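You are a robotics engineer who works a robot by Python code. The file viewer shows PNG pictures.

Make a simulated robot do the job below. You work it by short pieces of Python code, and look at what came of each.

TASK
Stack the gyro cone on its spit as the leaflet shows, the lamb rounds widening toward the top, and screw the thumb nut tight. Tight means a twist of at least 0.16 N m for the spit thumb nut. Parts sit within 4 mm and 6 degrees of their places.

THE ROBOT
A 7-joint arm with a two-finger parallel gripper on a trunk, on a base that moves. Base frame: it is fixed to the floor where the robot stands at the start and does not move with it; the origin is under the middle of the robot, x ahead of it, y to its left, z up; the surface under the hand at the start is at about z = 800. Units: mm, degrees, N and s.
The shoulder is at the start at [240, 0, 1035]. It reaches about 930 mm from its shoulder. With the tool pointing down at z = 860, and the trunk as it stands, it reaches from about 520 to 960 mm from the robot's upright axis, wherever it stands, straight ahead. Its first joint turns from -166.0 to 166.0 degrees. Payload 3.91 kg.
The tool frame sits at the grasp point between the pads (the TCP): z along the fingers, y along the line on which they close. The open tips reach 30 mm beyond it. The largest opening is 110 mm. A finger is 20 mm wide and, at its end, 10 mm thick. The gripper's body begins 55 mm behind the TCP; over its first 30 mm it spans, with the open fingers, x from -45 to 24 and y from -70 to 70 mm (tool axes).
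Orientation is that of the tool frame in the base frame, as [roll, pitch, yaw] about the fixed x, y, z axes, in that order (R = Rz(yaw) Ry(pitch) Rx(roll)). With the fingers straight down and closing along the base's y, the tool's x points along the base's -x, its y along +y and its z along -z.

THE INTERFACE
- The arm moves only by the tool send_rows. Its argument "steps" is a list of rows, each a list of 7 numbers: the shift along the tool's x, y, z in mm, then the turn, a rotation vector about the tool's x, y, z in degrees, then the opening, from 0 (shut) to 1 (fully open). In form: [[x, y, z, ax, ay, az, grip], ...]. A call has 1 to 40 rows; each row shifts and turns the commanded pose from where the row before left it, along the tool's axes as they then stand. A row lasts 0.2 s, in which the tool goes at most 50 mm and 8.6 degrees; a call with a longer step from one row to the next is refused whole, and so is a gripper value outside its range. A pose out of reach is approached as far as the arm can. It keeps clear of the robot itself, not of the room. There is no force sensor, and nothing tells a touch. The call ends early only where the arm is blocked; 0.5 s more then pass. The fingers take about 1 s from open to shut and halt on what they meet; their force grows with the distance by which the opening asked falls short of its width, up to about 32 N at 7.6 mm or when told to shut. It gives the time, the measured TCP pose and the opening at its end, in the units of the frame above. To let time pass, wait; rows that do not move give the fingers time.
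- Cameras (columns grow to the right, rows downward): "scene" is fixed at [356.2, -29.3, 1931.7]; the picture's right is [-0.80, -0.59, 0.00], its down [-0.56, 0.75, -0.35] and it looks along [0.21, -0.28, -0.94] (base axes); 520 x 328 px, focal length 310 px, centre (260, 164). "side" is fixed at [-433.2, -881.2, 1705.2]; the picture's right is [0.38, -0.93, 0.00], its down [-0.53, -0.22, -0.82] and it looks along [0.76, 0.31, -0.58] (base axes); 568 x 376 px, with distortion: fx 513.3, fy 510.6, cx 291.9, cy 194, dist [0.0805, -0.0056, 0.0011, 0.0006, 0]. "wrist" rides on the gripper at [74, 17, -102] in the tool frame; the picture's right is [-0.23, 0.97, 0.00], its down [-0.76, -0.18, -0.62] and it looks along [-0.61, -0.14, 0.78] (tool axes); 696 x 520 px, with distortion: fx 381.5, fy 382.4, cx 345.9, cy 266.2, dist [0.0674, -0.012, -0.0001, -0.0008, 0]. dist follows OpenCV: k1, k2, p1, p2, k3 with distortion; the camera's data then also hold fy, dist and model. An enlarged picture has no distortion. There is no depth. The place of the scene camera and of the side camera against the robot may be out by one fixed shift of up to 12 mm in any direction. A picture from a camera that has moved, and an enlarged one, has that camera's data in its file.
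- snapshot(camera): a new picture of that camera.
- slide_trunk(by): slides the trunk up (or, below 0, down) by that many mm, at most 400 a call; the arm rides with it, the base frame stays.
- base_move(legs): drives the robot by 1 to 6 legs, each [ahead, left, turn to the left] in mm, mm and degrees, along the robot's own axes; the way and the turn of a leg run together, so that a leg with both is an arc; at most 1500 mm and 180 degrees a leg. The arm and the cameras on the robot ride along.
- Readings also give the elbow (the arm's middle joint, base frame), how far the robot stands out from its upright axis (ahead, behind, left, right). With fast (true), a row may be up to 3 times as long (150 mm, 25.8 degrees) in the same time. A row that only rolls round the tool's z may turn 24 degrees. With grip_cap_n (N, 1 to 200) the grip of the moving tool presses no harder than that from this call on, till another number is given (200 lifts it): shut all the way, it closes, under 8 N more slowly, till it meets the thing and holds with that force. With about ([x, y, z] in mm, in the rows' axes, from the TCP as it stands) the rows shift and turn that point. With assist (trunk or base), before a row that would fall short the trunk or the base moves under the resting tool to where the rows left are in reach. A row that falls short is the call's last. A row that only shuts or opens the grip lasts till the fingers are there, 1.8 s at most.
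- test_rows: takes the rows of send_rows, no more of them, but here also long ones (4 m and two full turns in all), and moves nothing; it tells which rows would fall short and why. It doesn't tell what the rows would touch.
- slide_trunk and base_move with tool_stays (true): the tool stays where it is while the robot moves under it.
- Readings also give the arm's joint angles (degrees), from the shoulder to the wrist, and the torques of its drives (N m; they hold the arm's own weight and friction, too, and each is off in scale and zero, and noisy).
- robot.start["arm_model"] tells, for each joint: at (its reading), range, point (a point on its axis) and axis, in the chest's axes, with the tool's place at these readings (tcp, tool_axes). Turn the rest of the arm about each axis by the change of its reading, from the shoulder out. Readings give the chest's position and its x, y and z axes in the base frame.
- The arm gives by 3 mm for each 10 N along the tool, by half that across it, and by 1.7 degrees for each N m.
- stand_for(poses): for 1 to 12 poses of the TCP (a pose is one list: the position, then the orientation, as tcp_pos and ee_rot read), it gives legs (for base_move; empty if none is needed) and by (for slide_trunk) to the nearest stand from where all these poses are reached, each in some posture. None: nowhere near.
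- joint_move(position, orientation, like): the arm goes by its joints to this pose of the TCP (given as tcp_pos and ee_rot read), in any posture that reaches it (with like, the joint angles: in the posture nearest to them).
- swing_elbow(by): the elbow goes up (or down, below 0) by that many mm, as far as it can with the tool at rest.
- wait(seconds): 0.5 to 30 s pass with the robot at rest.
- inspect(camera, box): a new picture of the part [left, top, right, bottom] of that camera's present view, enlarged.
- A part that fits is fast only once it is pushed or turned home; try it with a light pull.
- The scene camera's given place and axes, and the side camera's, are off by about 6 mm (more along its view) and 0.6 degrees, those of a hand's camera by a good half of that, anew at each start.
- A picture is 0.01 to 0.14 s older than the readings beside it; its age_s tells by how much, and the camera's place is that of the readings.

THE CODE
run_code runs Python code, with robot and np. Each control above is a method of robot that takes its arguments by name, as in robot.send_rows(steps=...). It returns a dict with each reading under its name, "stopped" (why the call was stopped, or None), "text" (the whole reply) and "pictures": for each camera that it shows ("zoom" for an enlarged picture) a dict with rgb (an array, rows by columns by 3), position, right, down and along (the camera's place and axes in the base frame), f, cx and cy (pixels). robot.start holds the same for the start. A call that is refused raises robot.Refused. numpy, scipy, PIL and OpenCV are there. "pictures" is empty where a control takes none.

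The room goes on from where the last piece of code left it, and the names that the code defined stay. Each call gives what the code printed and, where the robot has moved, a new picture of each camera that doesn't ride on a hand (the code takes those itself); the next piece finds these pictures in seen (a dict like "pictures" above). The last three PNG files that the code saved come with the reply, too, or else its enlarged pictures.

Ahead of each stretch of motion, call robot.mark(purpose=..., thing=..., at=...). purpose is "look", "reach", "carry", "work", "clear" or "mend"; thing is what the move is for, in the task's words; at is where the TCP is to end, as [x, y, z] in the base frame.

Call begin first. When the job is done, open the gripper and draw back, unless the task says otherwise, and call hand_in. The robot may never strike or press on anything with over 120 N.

Request:
begin()

```text
The code runs in /workdir/runs/start0.
t: 0.0
tcp_pos: [528.9, -59.6, 1134.1]
ee_rot: [-180.0, 0.0, 180.0]
opening: 110.1
joint angles: [-52.7, 107.5, 46.4, 119.5, 49.8, 115.1, 96.8]
joint torques: [-0.03, 12.24, -6.06, -4.64, -0.01, -0.07, -0.07]
elbow: [463.1, 248.4, 1166.5]
trunk travel left (down, up): [-550.0, 132.0]
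robot x, y, heading: [3.0, -0.6, 0.1]
stands out: [574.0, 340.0, 340.0, 340.0]
chest position: [139.9, 0.1, 1034.0]
chest axes: [[1.0, 0.0, 0.0], [0.0, 1.0, 0.0], [0.0, 0.0, 1.0]]
at 0 s; pictures: scene, side
```

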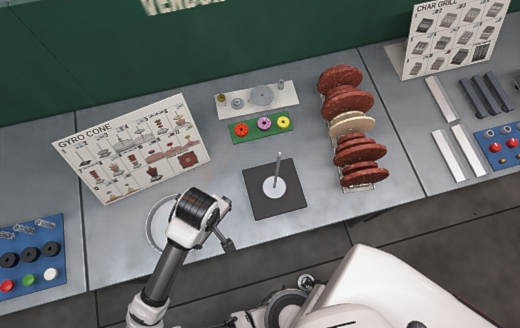

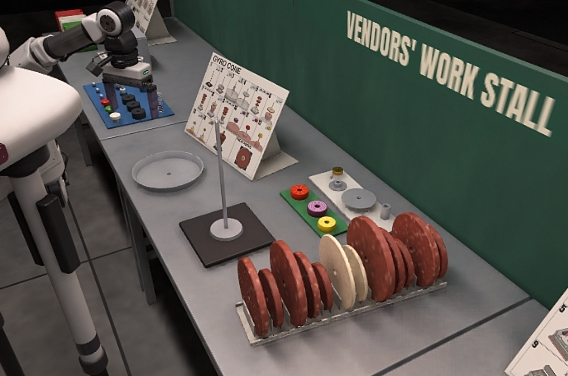

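```python
from PIL import Image
import json
print({k:(v if k not in('pictures',) else list(v.keys())) for k,v in robot.start.items()})
def sv(rgb,n): Image.fromarray(np.asarray(rgb).astype(np.uint8)).save(n)
r=robot.inspect(camera='scene',box=[45,85,220,210]); sv(r['pictures']['zoom']['rgb'],'a.png'); print(r['text']); print({k:v for k,v in r['pictures']['zoom'].items() if k!='rgb'}, r['pictures']['zoom']['rgb'].shape)
r=robot.inspect(camera='side',box=[175,45,305,185]); sv(r['pictures']['zoom']['rgb'],'b.png')
r=robot.snapshot(camera='wrist'); sv(r['pictures']['wrist']['rgb'],'c.png'); print({k:v for k,v in r['pictures']['wrist'].items() if k!='rgb'})
```

```text
{'stopped': None, 'text': 't: 0.0\ntcp_pos: [528.9, -59.6, 1134.1]\nee_rot: [-180.0, 0.0, 180.0]\nopening: 110.1\njoint angles: [-52.7, 107.5, 46.4, 119.5, 49.8, 115.1, 96.8]\njoint torques: [-0.03, 12.24, -6.06, -4.64, -0.01, -0.07, -0.07]\nelbow: [463.1, 248.4, 1166.5]\ntrunk travel left (down, up): [-550.0, 132.0]\nrobot x, y, heading: [3.0, -0.6, 0.1]\nstands out: [574.0, 340.0, 340.0, 340.0]\nchest position: [139.9, 0.1, 1034.0]\nchest axes: [[1.0, 0.0, 0.0], [0.0, 1.0, 0.0], [0.0, 0.0, 1.0]]', 't': 0.0, 'tcp_pos': [528.9, -59.6, 1134.1], 'ee_rot': [-180.0, 0.0, 180.0], 'opening': 110.1, 'joint angles': [-52.7, 107.5, 46.4, 119.5, 49.8, 115.1, 96.8], 'joint torques': [-0.03, 12.24, -6.06, -4.64, -0.01, -0.07, -0.07], 'elbow': [463.1, 248.4, 1166.5], 'trunk travel left (down, up)': [-550.0, 132.0], 'robot x, y, heading': [3.0, -0.6, 0.1], 'stands out': [574.0, 340.0, 340.0, 340.0], 'chest position': [139.9, 0.1, 1034.0], 'chest axes': [[1.0, 0.0, 0.0], [0.0, 1.0, 0.0], [0.0, 0.0, 1.0]], 'pictures': ['scene', 'wrist', 'side'], 'arm_model': {'at': [-52.66, 107.5, 46.43, 119.46, 49.76, 115.09, 96.81], 'range':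 [[-164.0, 164.0], [-66.0, 124.0], [-147.0, 147.0], [2.0, 147.0], [-164.0, 164.0], [-115.0, 115.0], [-172.0, 172.0]], 'point': [[100.0, 0.0, 100.0], [100.0, 0.0, 0.0], [162.5, 81.9, 32.5], [324.1, 251.7, 131.4], [362.1, 160.9, 201.0], [388.4, -59.2, 304.9], [388.5, -59.2, 234.9]], 'axis': [[0.0, 0.0, -1.0], [0.7951, -0.6065, 0.0], [0.5784, 0.7583, 0.3007], [0.6801, -0.2448, -0.691], [0.1076, -0.8991, 0.4244], [0.9929, 0.119, 0.0003], [0.0004, -0.0004, -1.0]], 'slides': [False, False, False, False, False, False, False], 'tcp': [388.5, -59.3, 99.9], 'tool_axes': [[-1.0, -0.0005, -0.0004], [-0.0005, 1.0, -0.0004], [0.0004, -0.0004, -1.0]]}}
2.62 times; it has an f, cx and cy of its own
{'position': array([ 356.2,  -29.3, 1931.7]), 'right': array([-0.8042, -0.5944,  0.    ]), 'down': array([-0.5574,  0.754 , -0.3476]), 'along': array([ 0.2066, -0.2795, -0.9377]), 'f': 814.0, 'cx': 594.6, 'cy': 207.3, 'age_s': 0.116} (328, 520, 3)
{'position': array([ 454.1,  -41.2, 1236.6]), 'right': array([2.259e-01, 9.742e-01, 5.000e-04]), 'down': array([ 0.761 , -0.1768,  0.6243]), 'along': array([ 0.6082, -0.1406, -0.7813]), 'f': 381.5, 'cx': 345.9, 'cy': 266.2, 'fy': 382.4, 'dist': array([ 0.0674, -0.012 , -0.0001, -0.0008,  0.    ]), 'model': 'radial', 'age_s': 0.046}
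at 0 s; pictures: a.png, b.png, c.png
```

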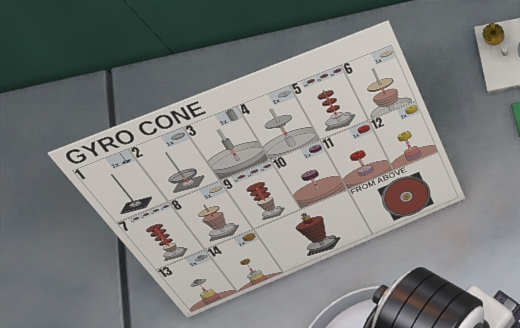

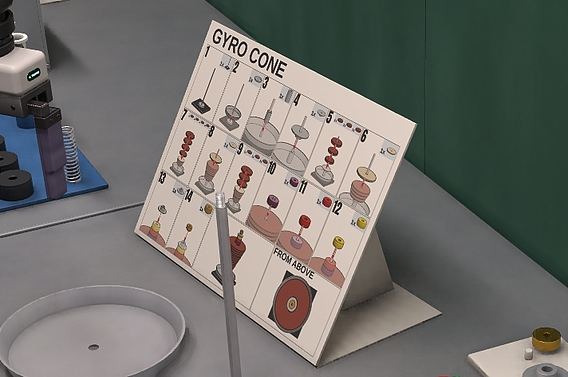

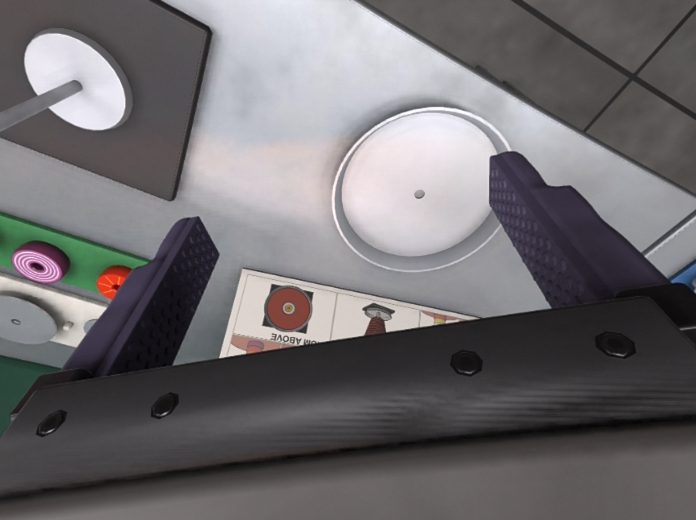

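```python
def zoom(cam,box,name=None,scale=1):
    r=robot.inspect(camera=cam,box=[int(b) for b in box]); p=r['pictures']['zoom']
    if name:
        im=Image.fromarray(np.asarray(p['rgb']).astype(np.uint8))
        if scale!=1: im=im.resize((int(im.width*scale),int(im.height*scale)),Image.LANCZOS)
        im.save(name)
    return p
p=zoom('scene',[60,115,146,170],'a.png',2);print(p['f'])
p=zoom('scene',[130,95,216,150],'b.png',2)
p=zoom('scene',[88,150,174,205],'c.png',2)
```

```text
1849.9
at 0 s; pictures: a.png, b.png, c.png
```

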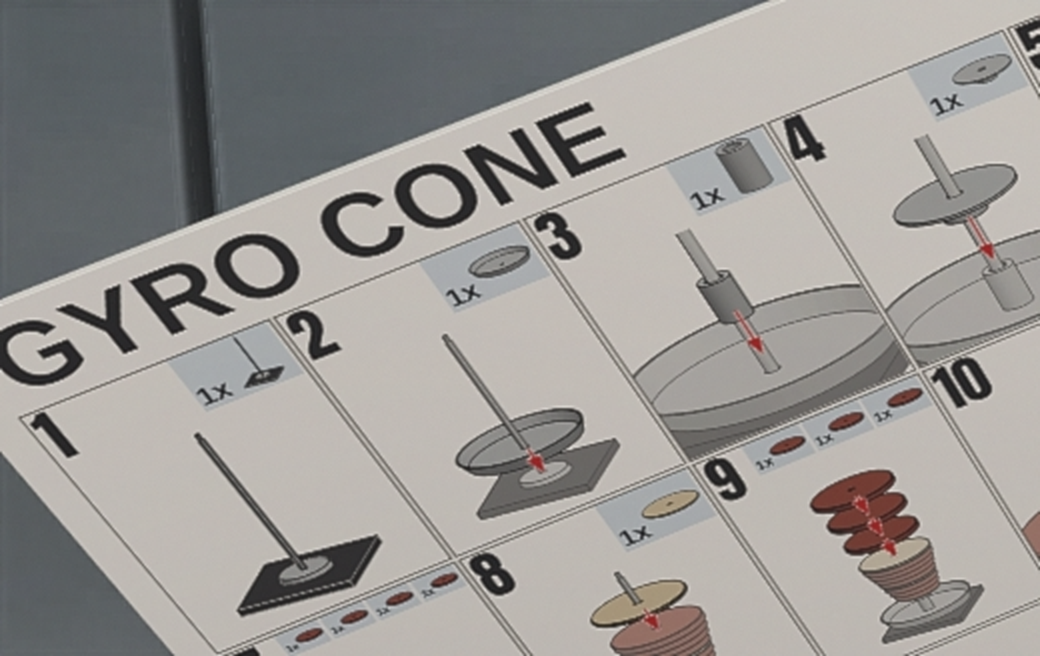

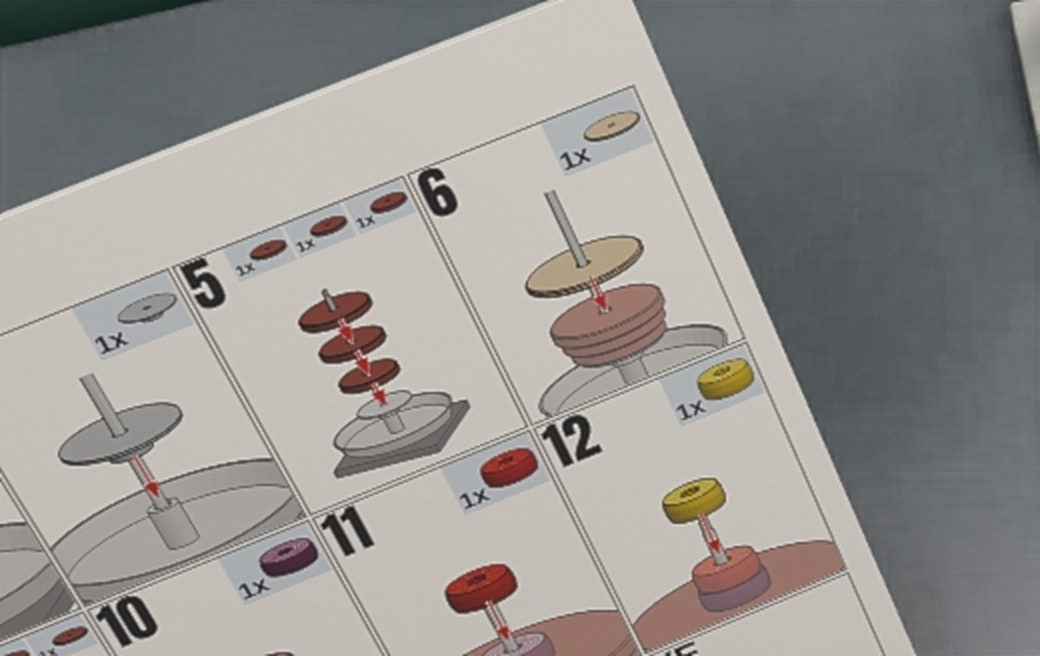

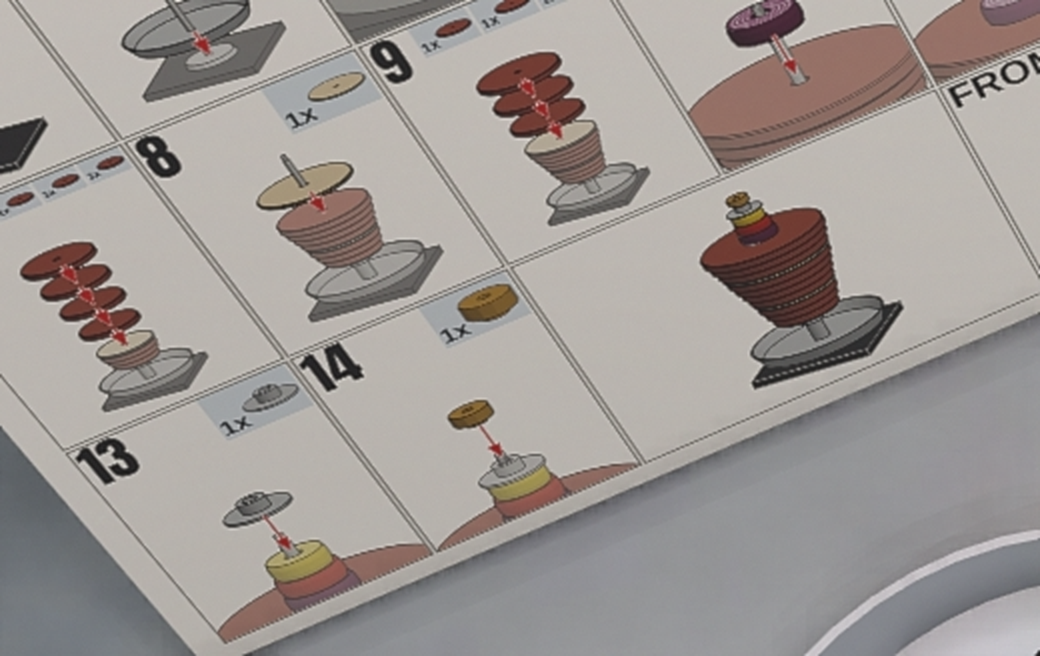

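```python
p=zoom('side',[185,62,275,122],'a.png',2);print(p['f'])
p=zoom('side',[215,80,305,140],'b.png',2)
p=zoom('side',[180,105,280,185],'c.png',2)
```

```text
3220.3
at 0 s; pictures: a.png, b.png, c.png
```

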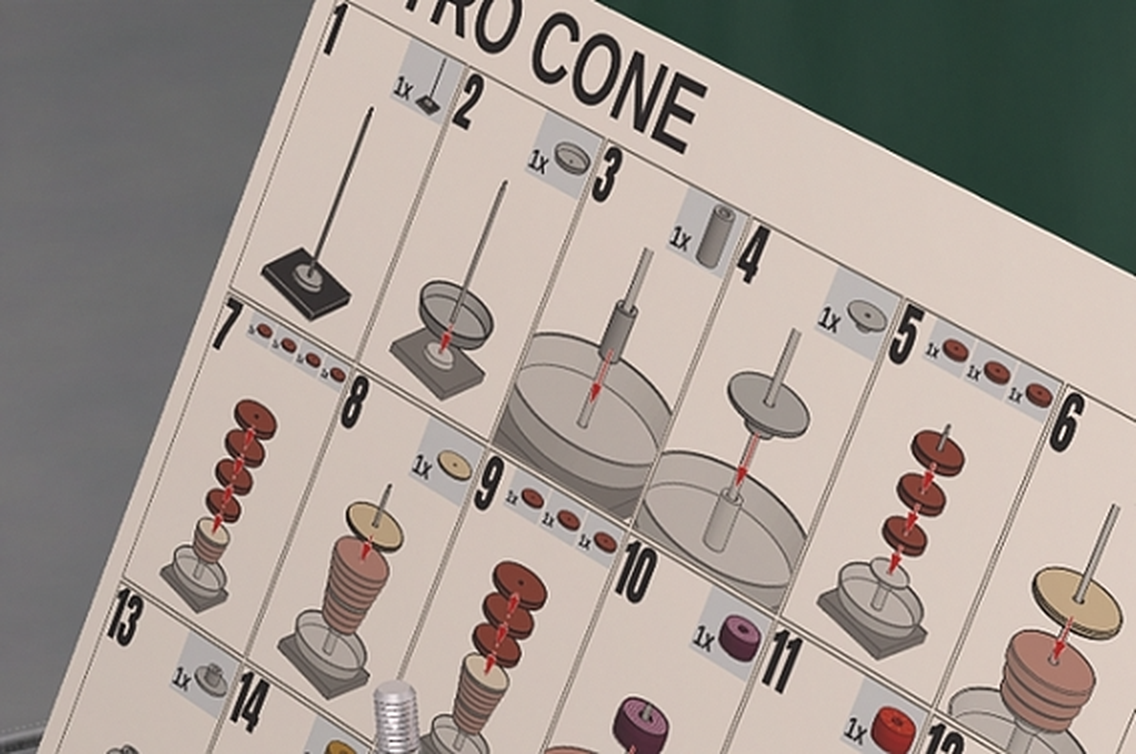

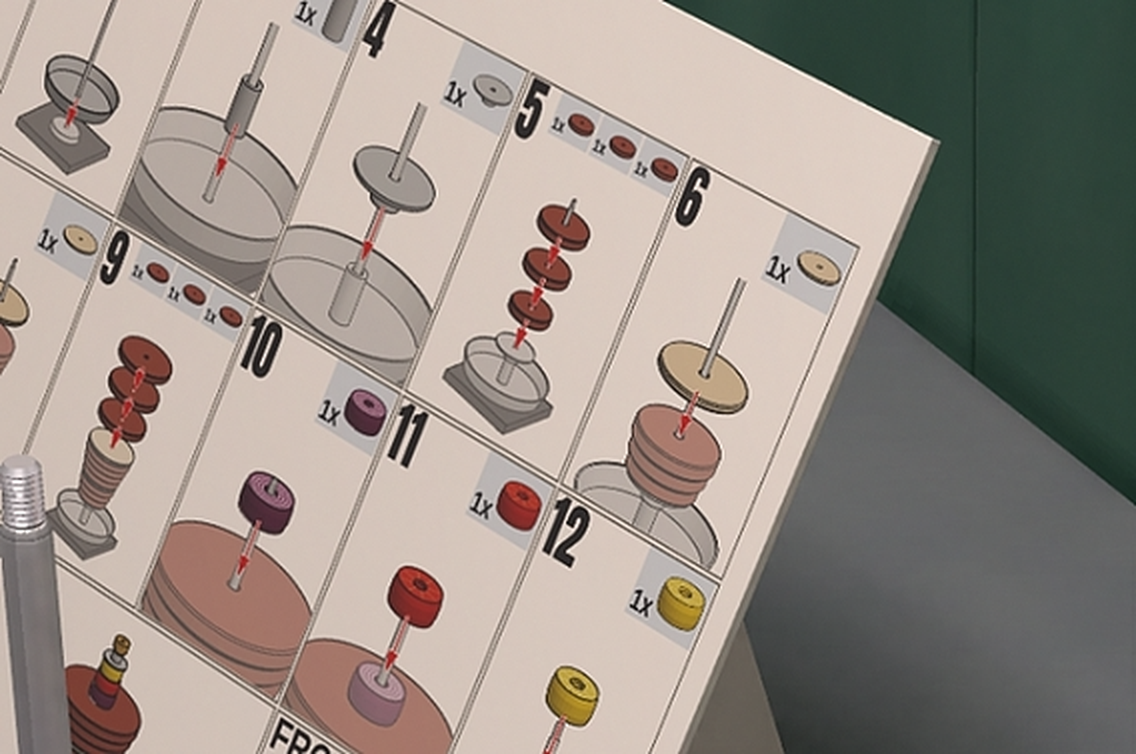

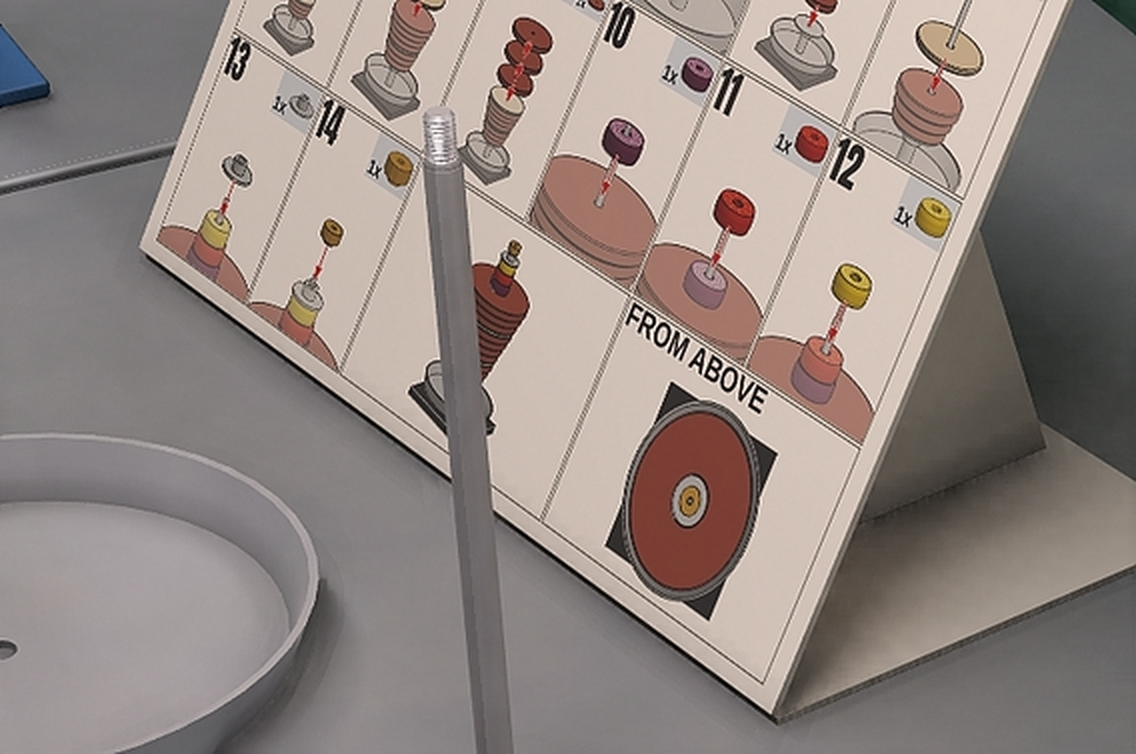

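```python
p=zoom('side',[225,200,455,350],'a.png',2);print(p['f'])
p=zoom('side',[275,160,405,245],'b.png',2)
p=zoom('scene',[205,70,315,150],'c.png',2)
```

```text
1275.7
at 0 s; pictures: a.png, b.png, c.png
```

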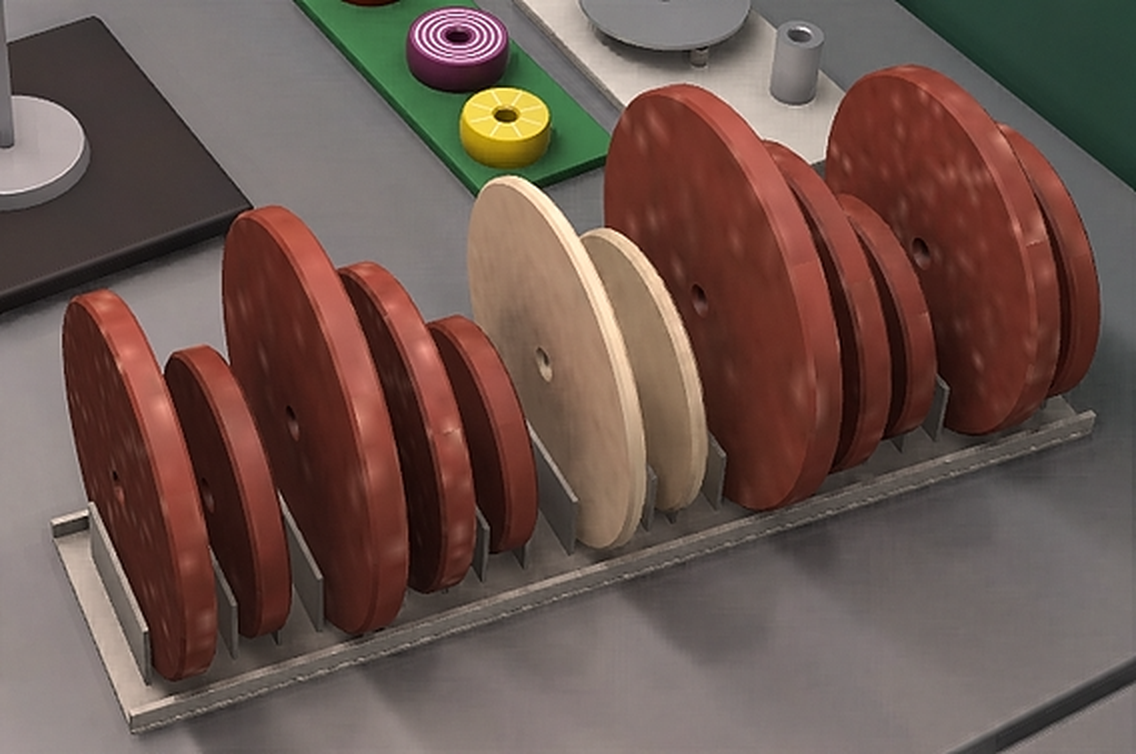

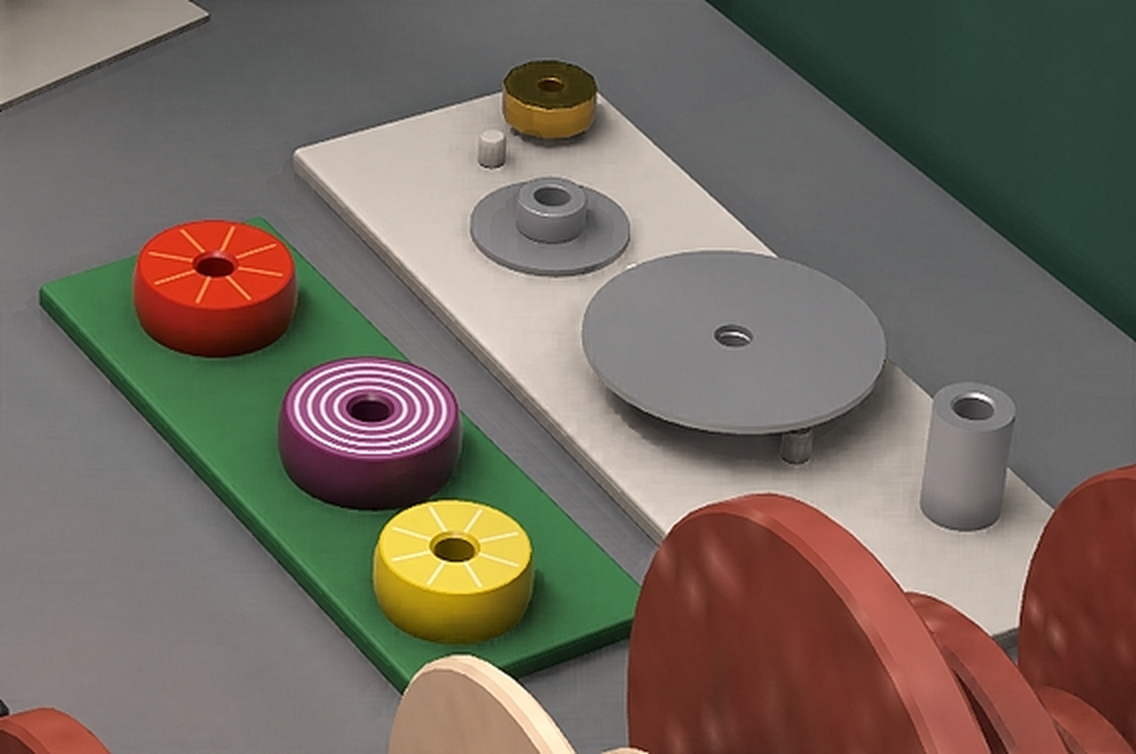

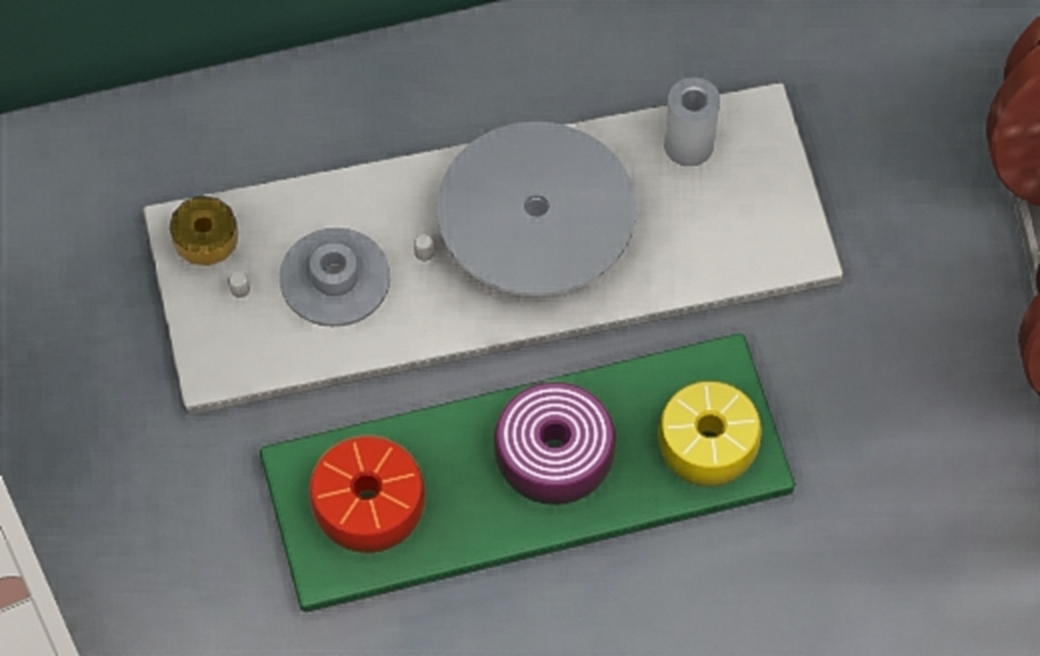

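```python
p=zoom('scene',[260,55,460,200],'a.png',2);print(p['f'])
p=zoom('side',[120,110,290,275],'b.png',2)
p=zoom('scene',[130,140,320,260],'c.png',2)
```

```text
701.7
at 0 s; pictures: a.png, b.png, c.png
```

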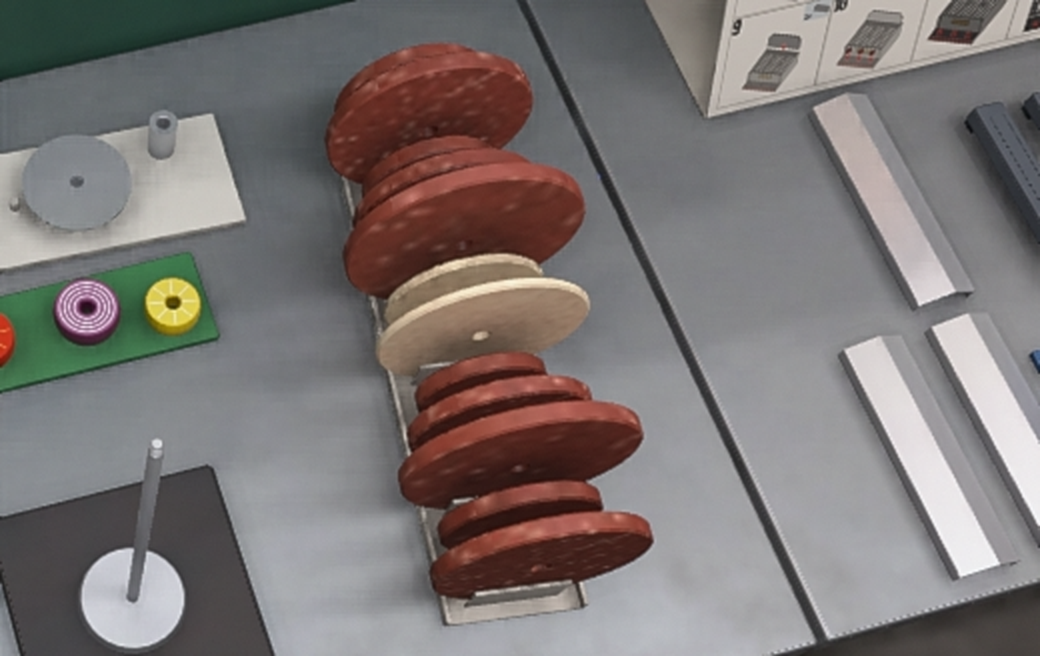

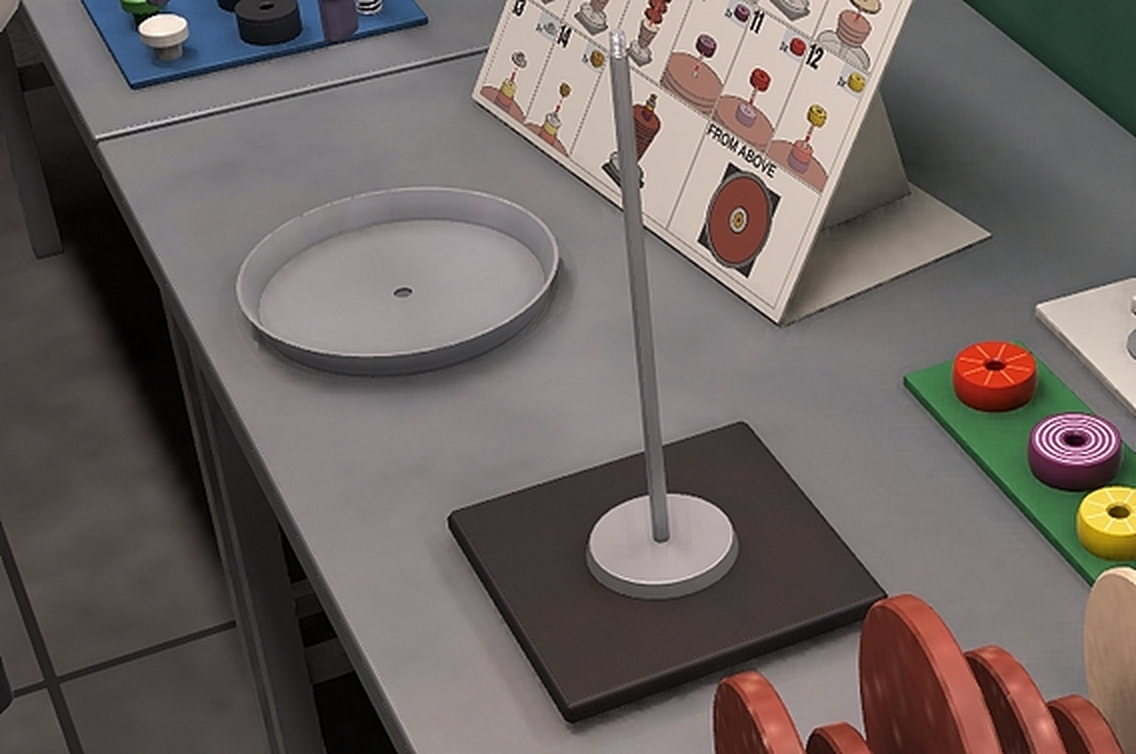

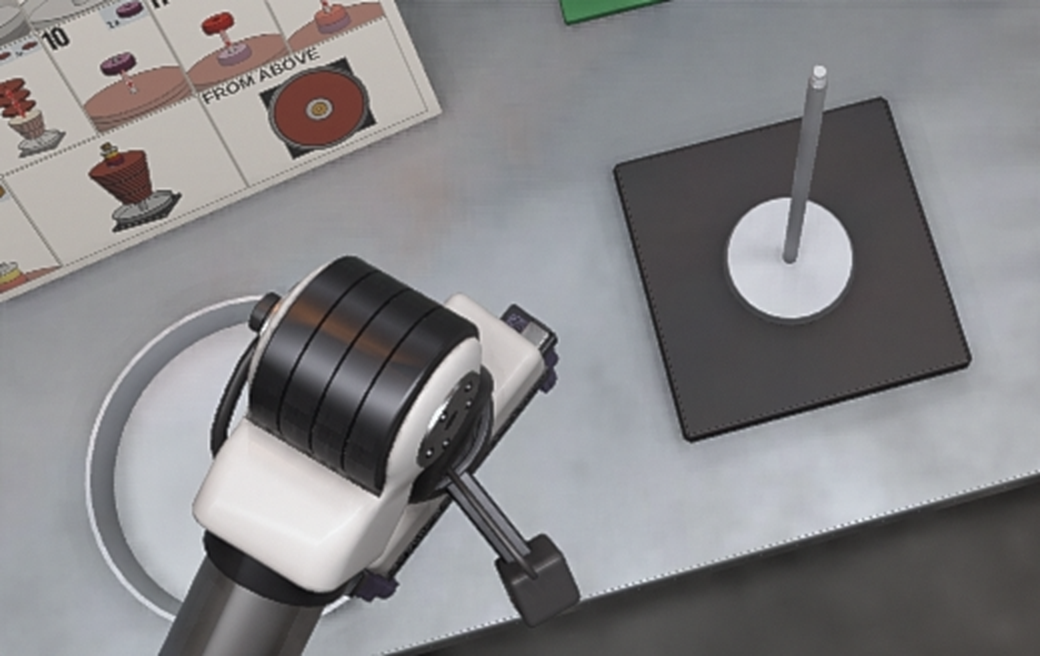

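```python
import cv2
from scipy.spatial.transform import Rotation as Rot
from scipy.optimize import least_squares
def ortho(p):
    R=np.array([p['right'],p['down'],p['along']],float)
    u,s,vt=np.linalg.svd(R); return u@vt
def ray(p,uv,sc=1):
    u,v=np.array(uv,float)
    if sc!=1: u=(u+.5)/sc-.5; v=(v+.5)/sc-.5
    fy=p.get('fy',p['f'])
    if 'dist' in p and p['dist'] is not None:
        K=np.array([[p['f'],0,p['cx']],[0,fy,p['cy']],[0,0,1.]])
        x,y=cv2.undistortPoints(np.array([[[u,v]]],float),K,np.array(p['dist'],float)).ravel()
    else: x,y=(u-p['cx'])/p['f'],(v-p['cy'])/fy
    d=ortho(p).T@np.array([x,y,1.]); return np.array(p['position'],float),d/np.linalg.norm(d)
def onz(p,uv,z,sc=1):
    o,d=ray(p,uv,sc); return o+d*(z-o[2])/d[2]
def tri(rays):
    A=np.zeros((3,3));b=np.zeros(3)
    for o,d in rays:
        M=np.eye(3)-np.outer(d,d);A+=M;b+=M@o
    X=np.linalg.solve(A,b)
    return X,[float(np.linalg.norm(np.cross(X-o,d))) for o,d in rays]
def proj(p,X):
    X=np.atleast_2d(X); c=(X-np.array(p['position']))@ortho(p).T
    x=c[:,0]/c[:,2];y=c[:,1]/c[:,2]
    if 'dist' in p and p['dist'] is not None:
        k1,k2,p1,p2,k3=p['dist'];r2=x*x+y*y;g=1+k1*r2+k2*r2*r2+k3*r2**3
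        x,y=x*g+2*p1*x*y+p2*(r2+2*x*x), y*g+p1*(r2+2*y*y)+2*p2*x*y
    return np.stack([p['f']*x+p['cx'],p.get('fy',p['f'])*y+p['cy']],1)
np.set_printoptions(precision=2,suppress=True,linewidth=160)
S1=zoom('scene',[130,140,320,260]); D1=zoom('side',[120,110,290,275]); W0=robot.snapshot(camera='wrist')['pictures']['wrist']
S2=zoom('scene',[205,70,315,150]); D2=zoom('side',[275,160,405,245]); S3=zoom('scene',[260,55,460,200]); D3=zoom('side',[225,200,455,350])
for n,a,b in [('spit top',(820,72),(616,35)),('spit foot',(790,259),(661,539)),('base c1',(615,167),(747,422)),('base c2',(885,98),(886,594)),('base c3',(969,359),(570,710)),('base c4',(688,436),(448,514))]:
    print(n,tri([ray(S1,a,2),ray(D1,b,2)]))
print('foot w',tri([ray(S1,(790,259),2),ray(D1,(661,539),2),ray(W0,(77,86))]))
print('tray',tri([ray(D1,(403,292),2),ray(W0,(419.5,194))]))
for n,a,b in [('nut',(202,224),(550,85)),('washer',(333,263),(552,196)),('plate',(536,205),(733,335)),('sleeve',(693,98),(974,405)),('tomato',(366,485),(214,264)),('onion',(555,433),(370,408)),('lemon',(710,425),(455,546)),('mat1',(146,207),(598,88)),('mat2',(187,408),(296,152)),('g1',(262,449),(265,217)),('g2',(302,607),(42,289))]:
    print(n,tri([ray(S2,a,2),ray(D2,b,2)]))
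for n,a,b in [('rack1',(444,620),(52,520)),('rack2',(585,603),(130,712)),('fat1',(481,336),(544,363)),('r3',(519,468),(293,422)),('r1',(541,566),(118,485)),('r8',(470,245),(699,299))]:
    print(n,tri([ray(S3,a,2),ray(D3,b,2)]))
print('edge',onz(S1,(400,650),800,2),onz(S1,(1035,476),800,2))
```

```text
spit top (array([ 499.29, -312.09, 1165.06]), [2.6296828904297613, 2.629682890430002])
spit foot (array([ 499.13, -311.54,  834.89]), [3.42529746240022, 3.42529746240004])
base c1 (array([ 637.33, -297.34,  822.88]), [2.2025516276664696, 2.202551627666411])
base c2 (array([ 515.35, -449.39,  823.97]), [3.201874126920127, 3.2018741269200386])
base c3 (array([ 363.88, -328.47,  821.46]), [5.097582410793747, 5.097582410793707])
base c4 (array([ 482.75, -175.74,  825.71]), [5.319875367818457, 5.319875367818365])
foot w (array([ 497.51, -311.9 ,  836.11]), [4.218408268537138, 2.9195551804206903, 1.753174388075359])
tray (array([688.62,  -3.22, 819.36]), [1.75713947280367, 1.7571394728037295])
nut (array([ 898.78, -495.39,  831.97]), [2.3560457527334315, 2.3560457527334524])
washer (array([ 833.19, -517.63,  829.83]), [2.30457126267992, 2.3045712626798216])
plate (array([ 769.39, -601.6 ,  835.33]), [2.6811339793180067, 2.681133979318017])
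sleeve (array([ 736.41, -689.15,  853.38]), [2.5117630940981335, 2.5117630940983307])
tomato (array([ 741.99, -427.18,  835.92]), [2.966352669972382, 2.9663526699723075])
onion (array([ 685.99, -503.9 ,  834.95]), [2.9943957915913586, 2.994395791591108])
lemon (array([ 628.71, -552.69,  834.01]), [2.6923434313053667, 2.6923434313054138])
mat1 (array([ 943.59, -499.55,  804.09]), [0.5959556284853352, 0.5959556284857234])
mat2 (array([ 847.34, -416.72,  814.36]), [2.0726637692415983, 2.072663769241419])
g1 (array([ 803.67, -421.27,  814.31]), [1.7655000461243624, 1.7655000461243995])
g2 (array([ 735.07, -365.87,  813.45]), [2.595811583321478, 2.5958115833212427])
rack1 (array([ 284.47, -451.97,  816.  ]), [5.664927874100908, 5.664927874100769])
rack2 (array([ 198.84, -533.64,  815.96]), [5.352400260344518, 5.352400260344572])
fat1 (array([ 392.07, -650.53,  891.54]), [3.054240716876374, 3.0542407168765258])
r3 (array([ 307.66, -562.86,  899.37]), [3.8552450247329584, 3.855245024733046])
r1 (array([ 251.76, -505.34,  891.82]), [4.775351099809055, 4.775351099809015])
r8 (array([ 442.11, -707.91,  908.34]), [2.897040922820797, 2.8970409228208567])
edge [555.84  36.05 800.  ] [ 289.1  -298.33  800.  ]
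at 0 s; pictures: 021_zoom.png, 022_zoom.png, 023_zoom.png
```

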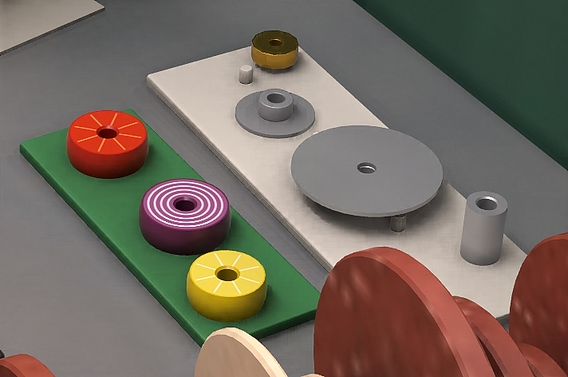

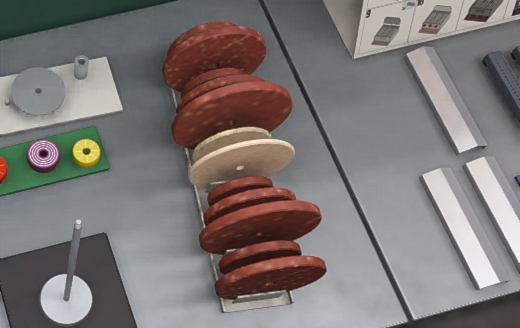

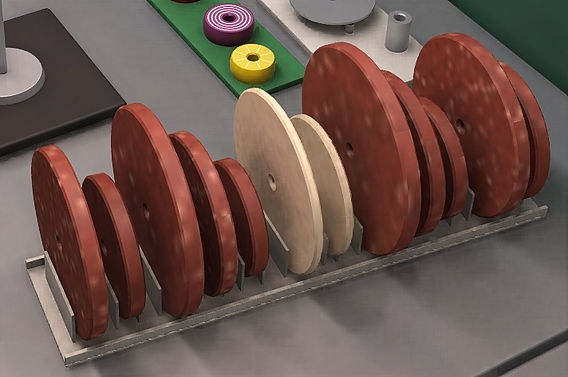

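```python
import time, os, pickle
print(os.cpu_count())
SZ={'scene':(520,328),'side':(568,376),'wrist':(696,520)}
def mosaic(cam,box,k=6):
    """ideal pinhole picture (OpenCV pixel convention) of box, k times enlarged"""
    W,H=SZ[cam]; tw,th=W/k,H/k
    l,t,r,b=box; l=max(l,0);t=max(t,0);r=min(r,W);b=min(b,H)
    nx=max(1,int(np.ceil((r-l)/(tw*0.92)-0.08))); ny=max(1,int(np.ceil((b-t)/(th*0.92)-0.08)))
    xs=np.linspace(l,r-tw,nx) if nx>1 else [min(max((l+r-tw)/2,0),W-tw)]
    ys=np.linspace(t,b-th,ny) if ny>1 else [min(max((t+b-th)/2,0),H-th)]
    tiles=[]
    for y in ys:
        for x in xs:
            bx=[int(round(x)),int(round(y)),min(W,int(round(x+tw))),min(H,int(round(y+th)))]
            tiles.append(robot.inspect(camera=cam,box=bx)['pictures']['zoom'])
    f=np.median([p['f'] for p in tiles])
    x0=min(-p['cx']/p['f'] for p in tiles);x1=max((p['rgb'].shape[1]-p['cx'])/p['f'] for p in tiles)
    y0=min(-p['cy']/p['f'] for p in tiles);y1=max((p['rgb'].shape[0]-p['cy'])/p['f'] for p in tiles)
    w,h=int((x1-x0)*f),int((y1-y0)*f); cx,cy=-x0*f-.5,-y0*f-.5
    acc=np.zeros((h,w,3),np.float32);wt=np.zeros((h,w),np.float32)
    for p in tiles:
        s=f/p['f']; M=np.array([[s,0,cx-s*(p['cx']-.5)],[0,s,cy-s*(p['cy']-.5)]])
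        hh,ww=p['rgb'].shape[:2]
        m=np.outer(np.minimum(np.arange(hh)+1,hh-np.arange(hh)),np.minimum(np.arange(ww)+1,ww-np.arange(ww))).astype(np.float32)
        mm=cv2.warpAffine(m,M,(w,h)); acc+=cv2.warpAffine(np.asarray(p['rgb'],np.float32),M,(w,h),flags=cv2.INTER_CUBIC,borderMode=cv2.BORDER_REPLICATE)*mm[...,None]; wt+=mm
    q={k_:tiles[0][k_] for k_ in('position','right','down','along')}
    q.update(rgb=np.clip(acc/np.maximum(wt,1e-6)[...,None],0,255).astype(np.uint8),f=f,cx=cx,cy=cy,cam=cam)
    return q
t0=time.time()
MS=mosaic('scene',[45,55,400,260]); print(time.time()-t0,MS['rgb'].shape)
MD=mosaic('side',[90,20,455,355]); print(time.time()-t0,MD['rgb'].shape)
MW=mosaic('wrist',[0,0,696,420],3); print(time.time()-t0,MW['rgb'].shape)
sv(MS['rgb'],'a.png');sv(MD['rgb'],'b.png');sv(MW['rgb'],'c.png')
```

```text
2
18.727924346923828 (1222, 2118, 3)
58.132148027420044 (1996, 2167, 3)
79.45208048820496 (1246, 2056, 3)
at 0 s; pictures: none, as the robot has not moved
```

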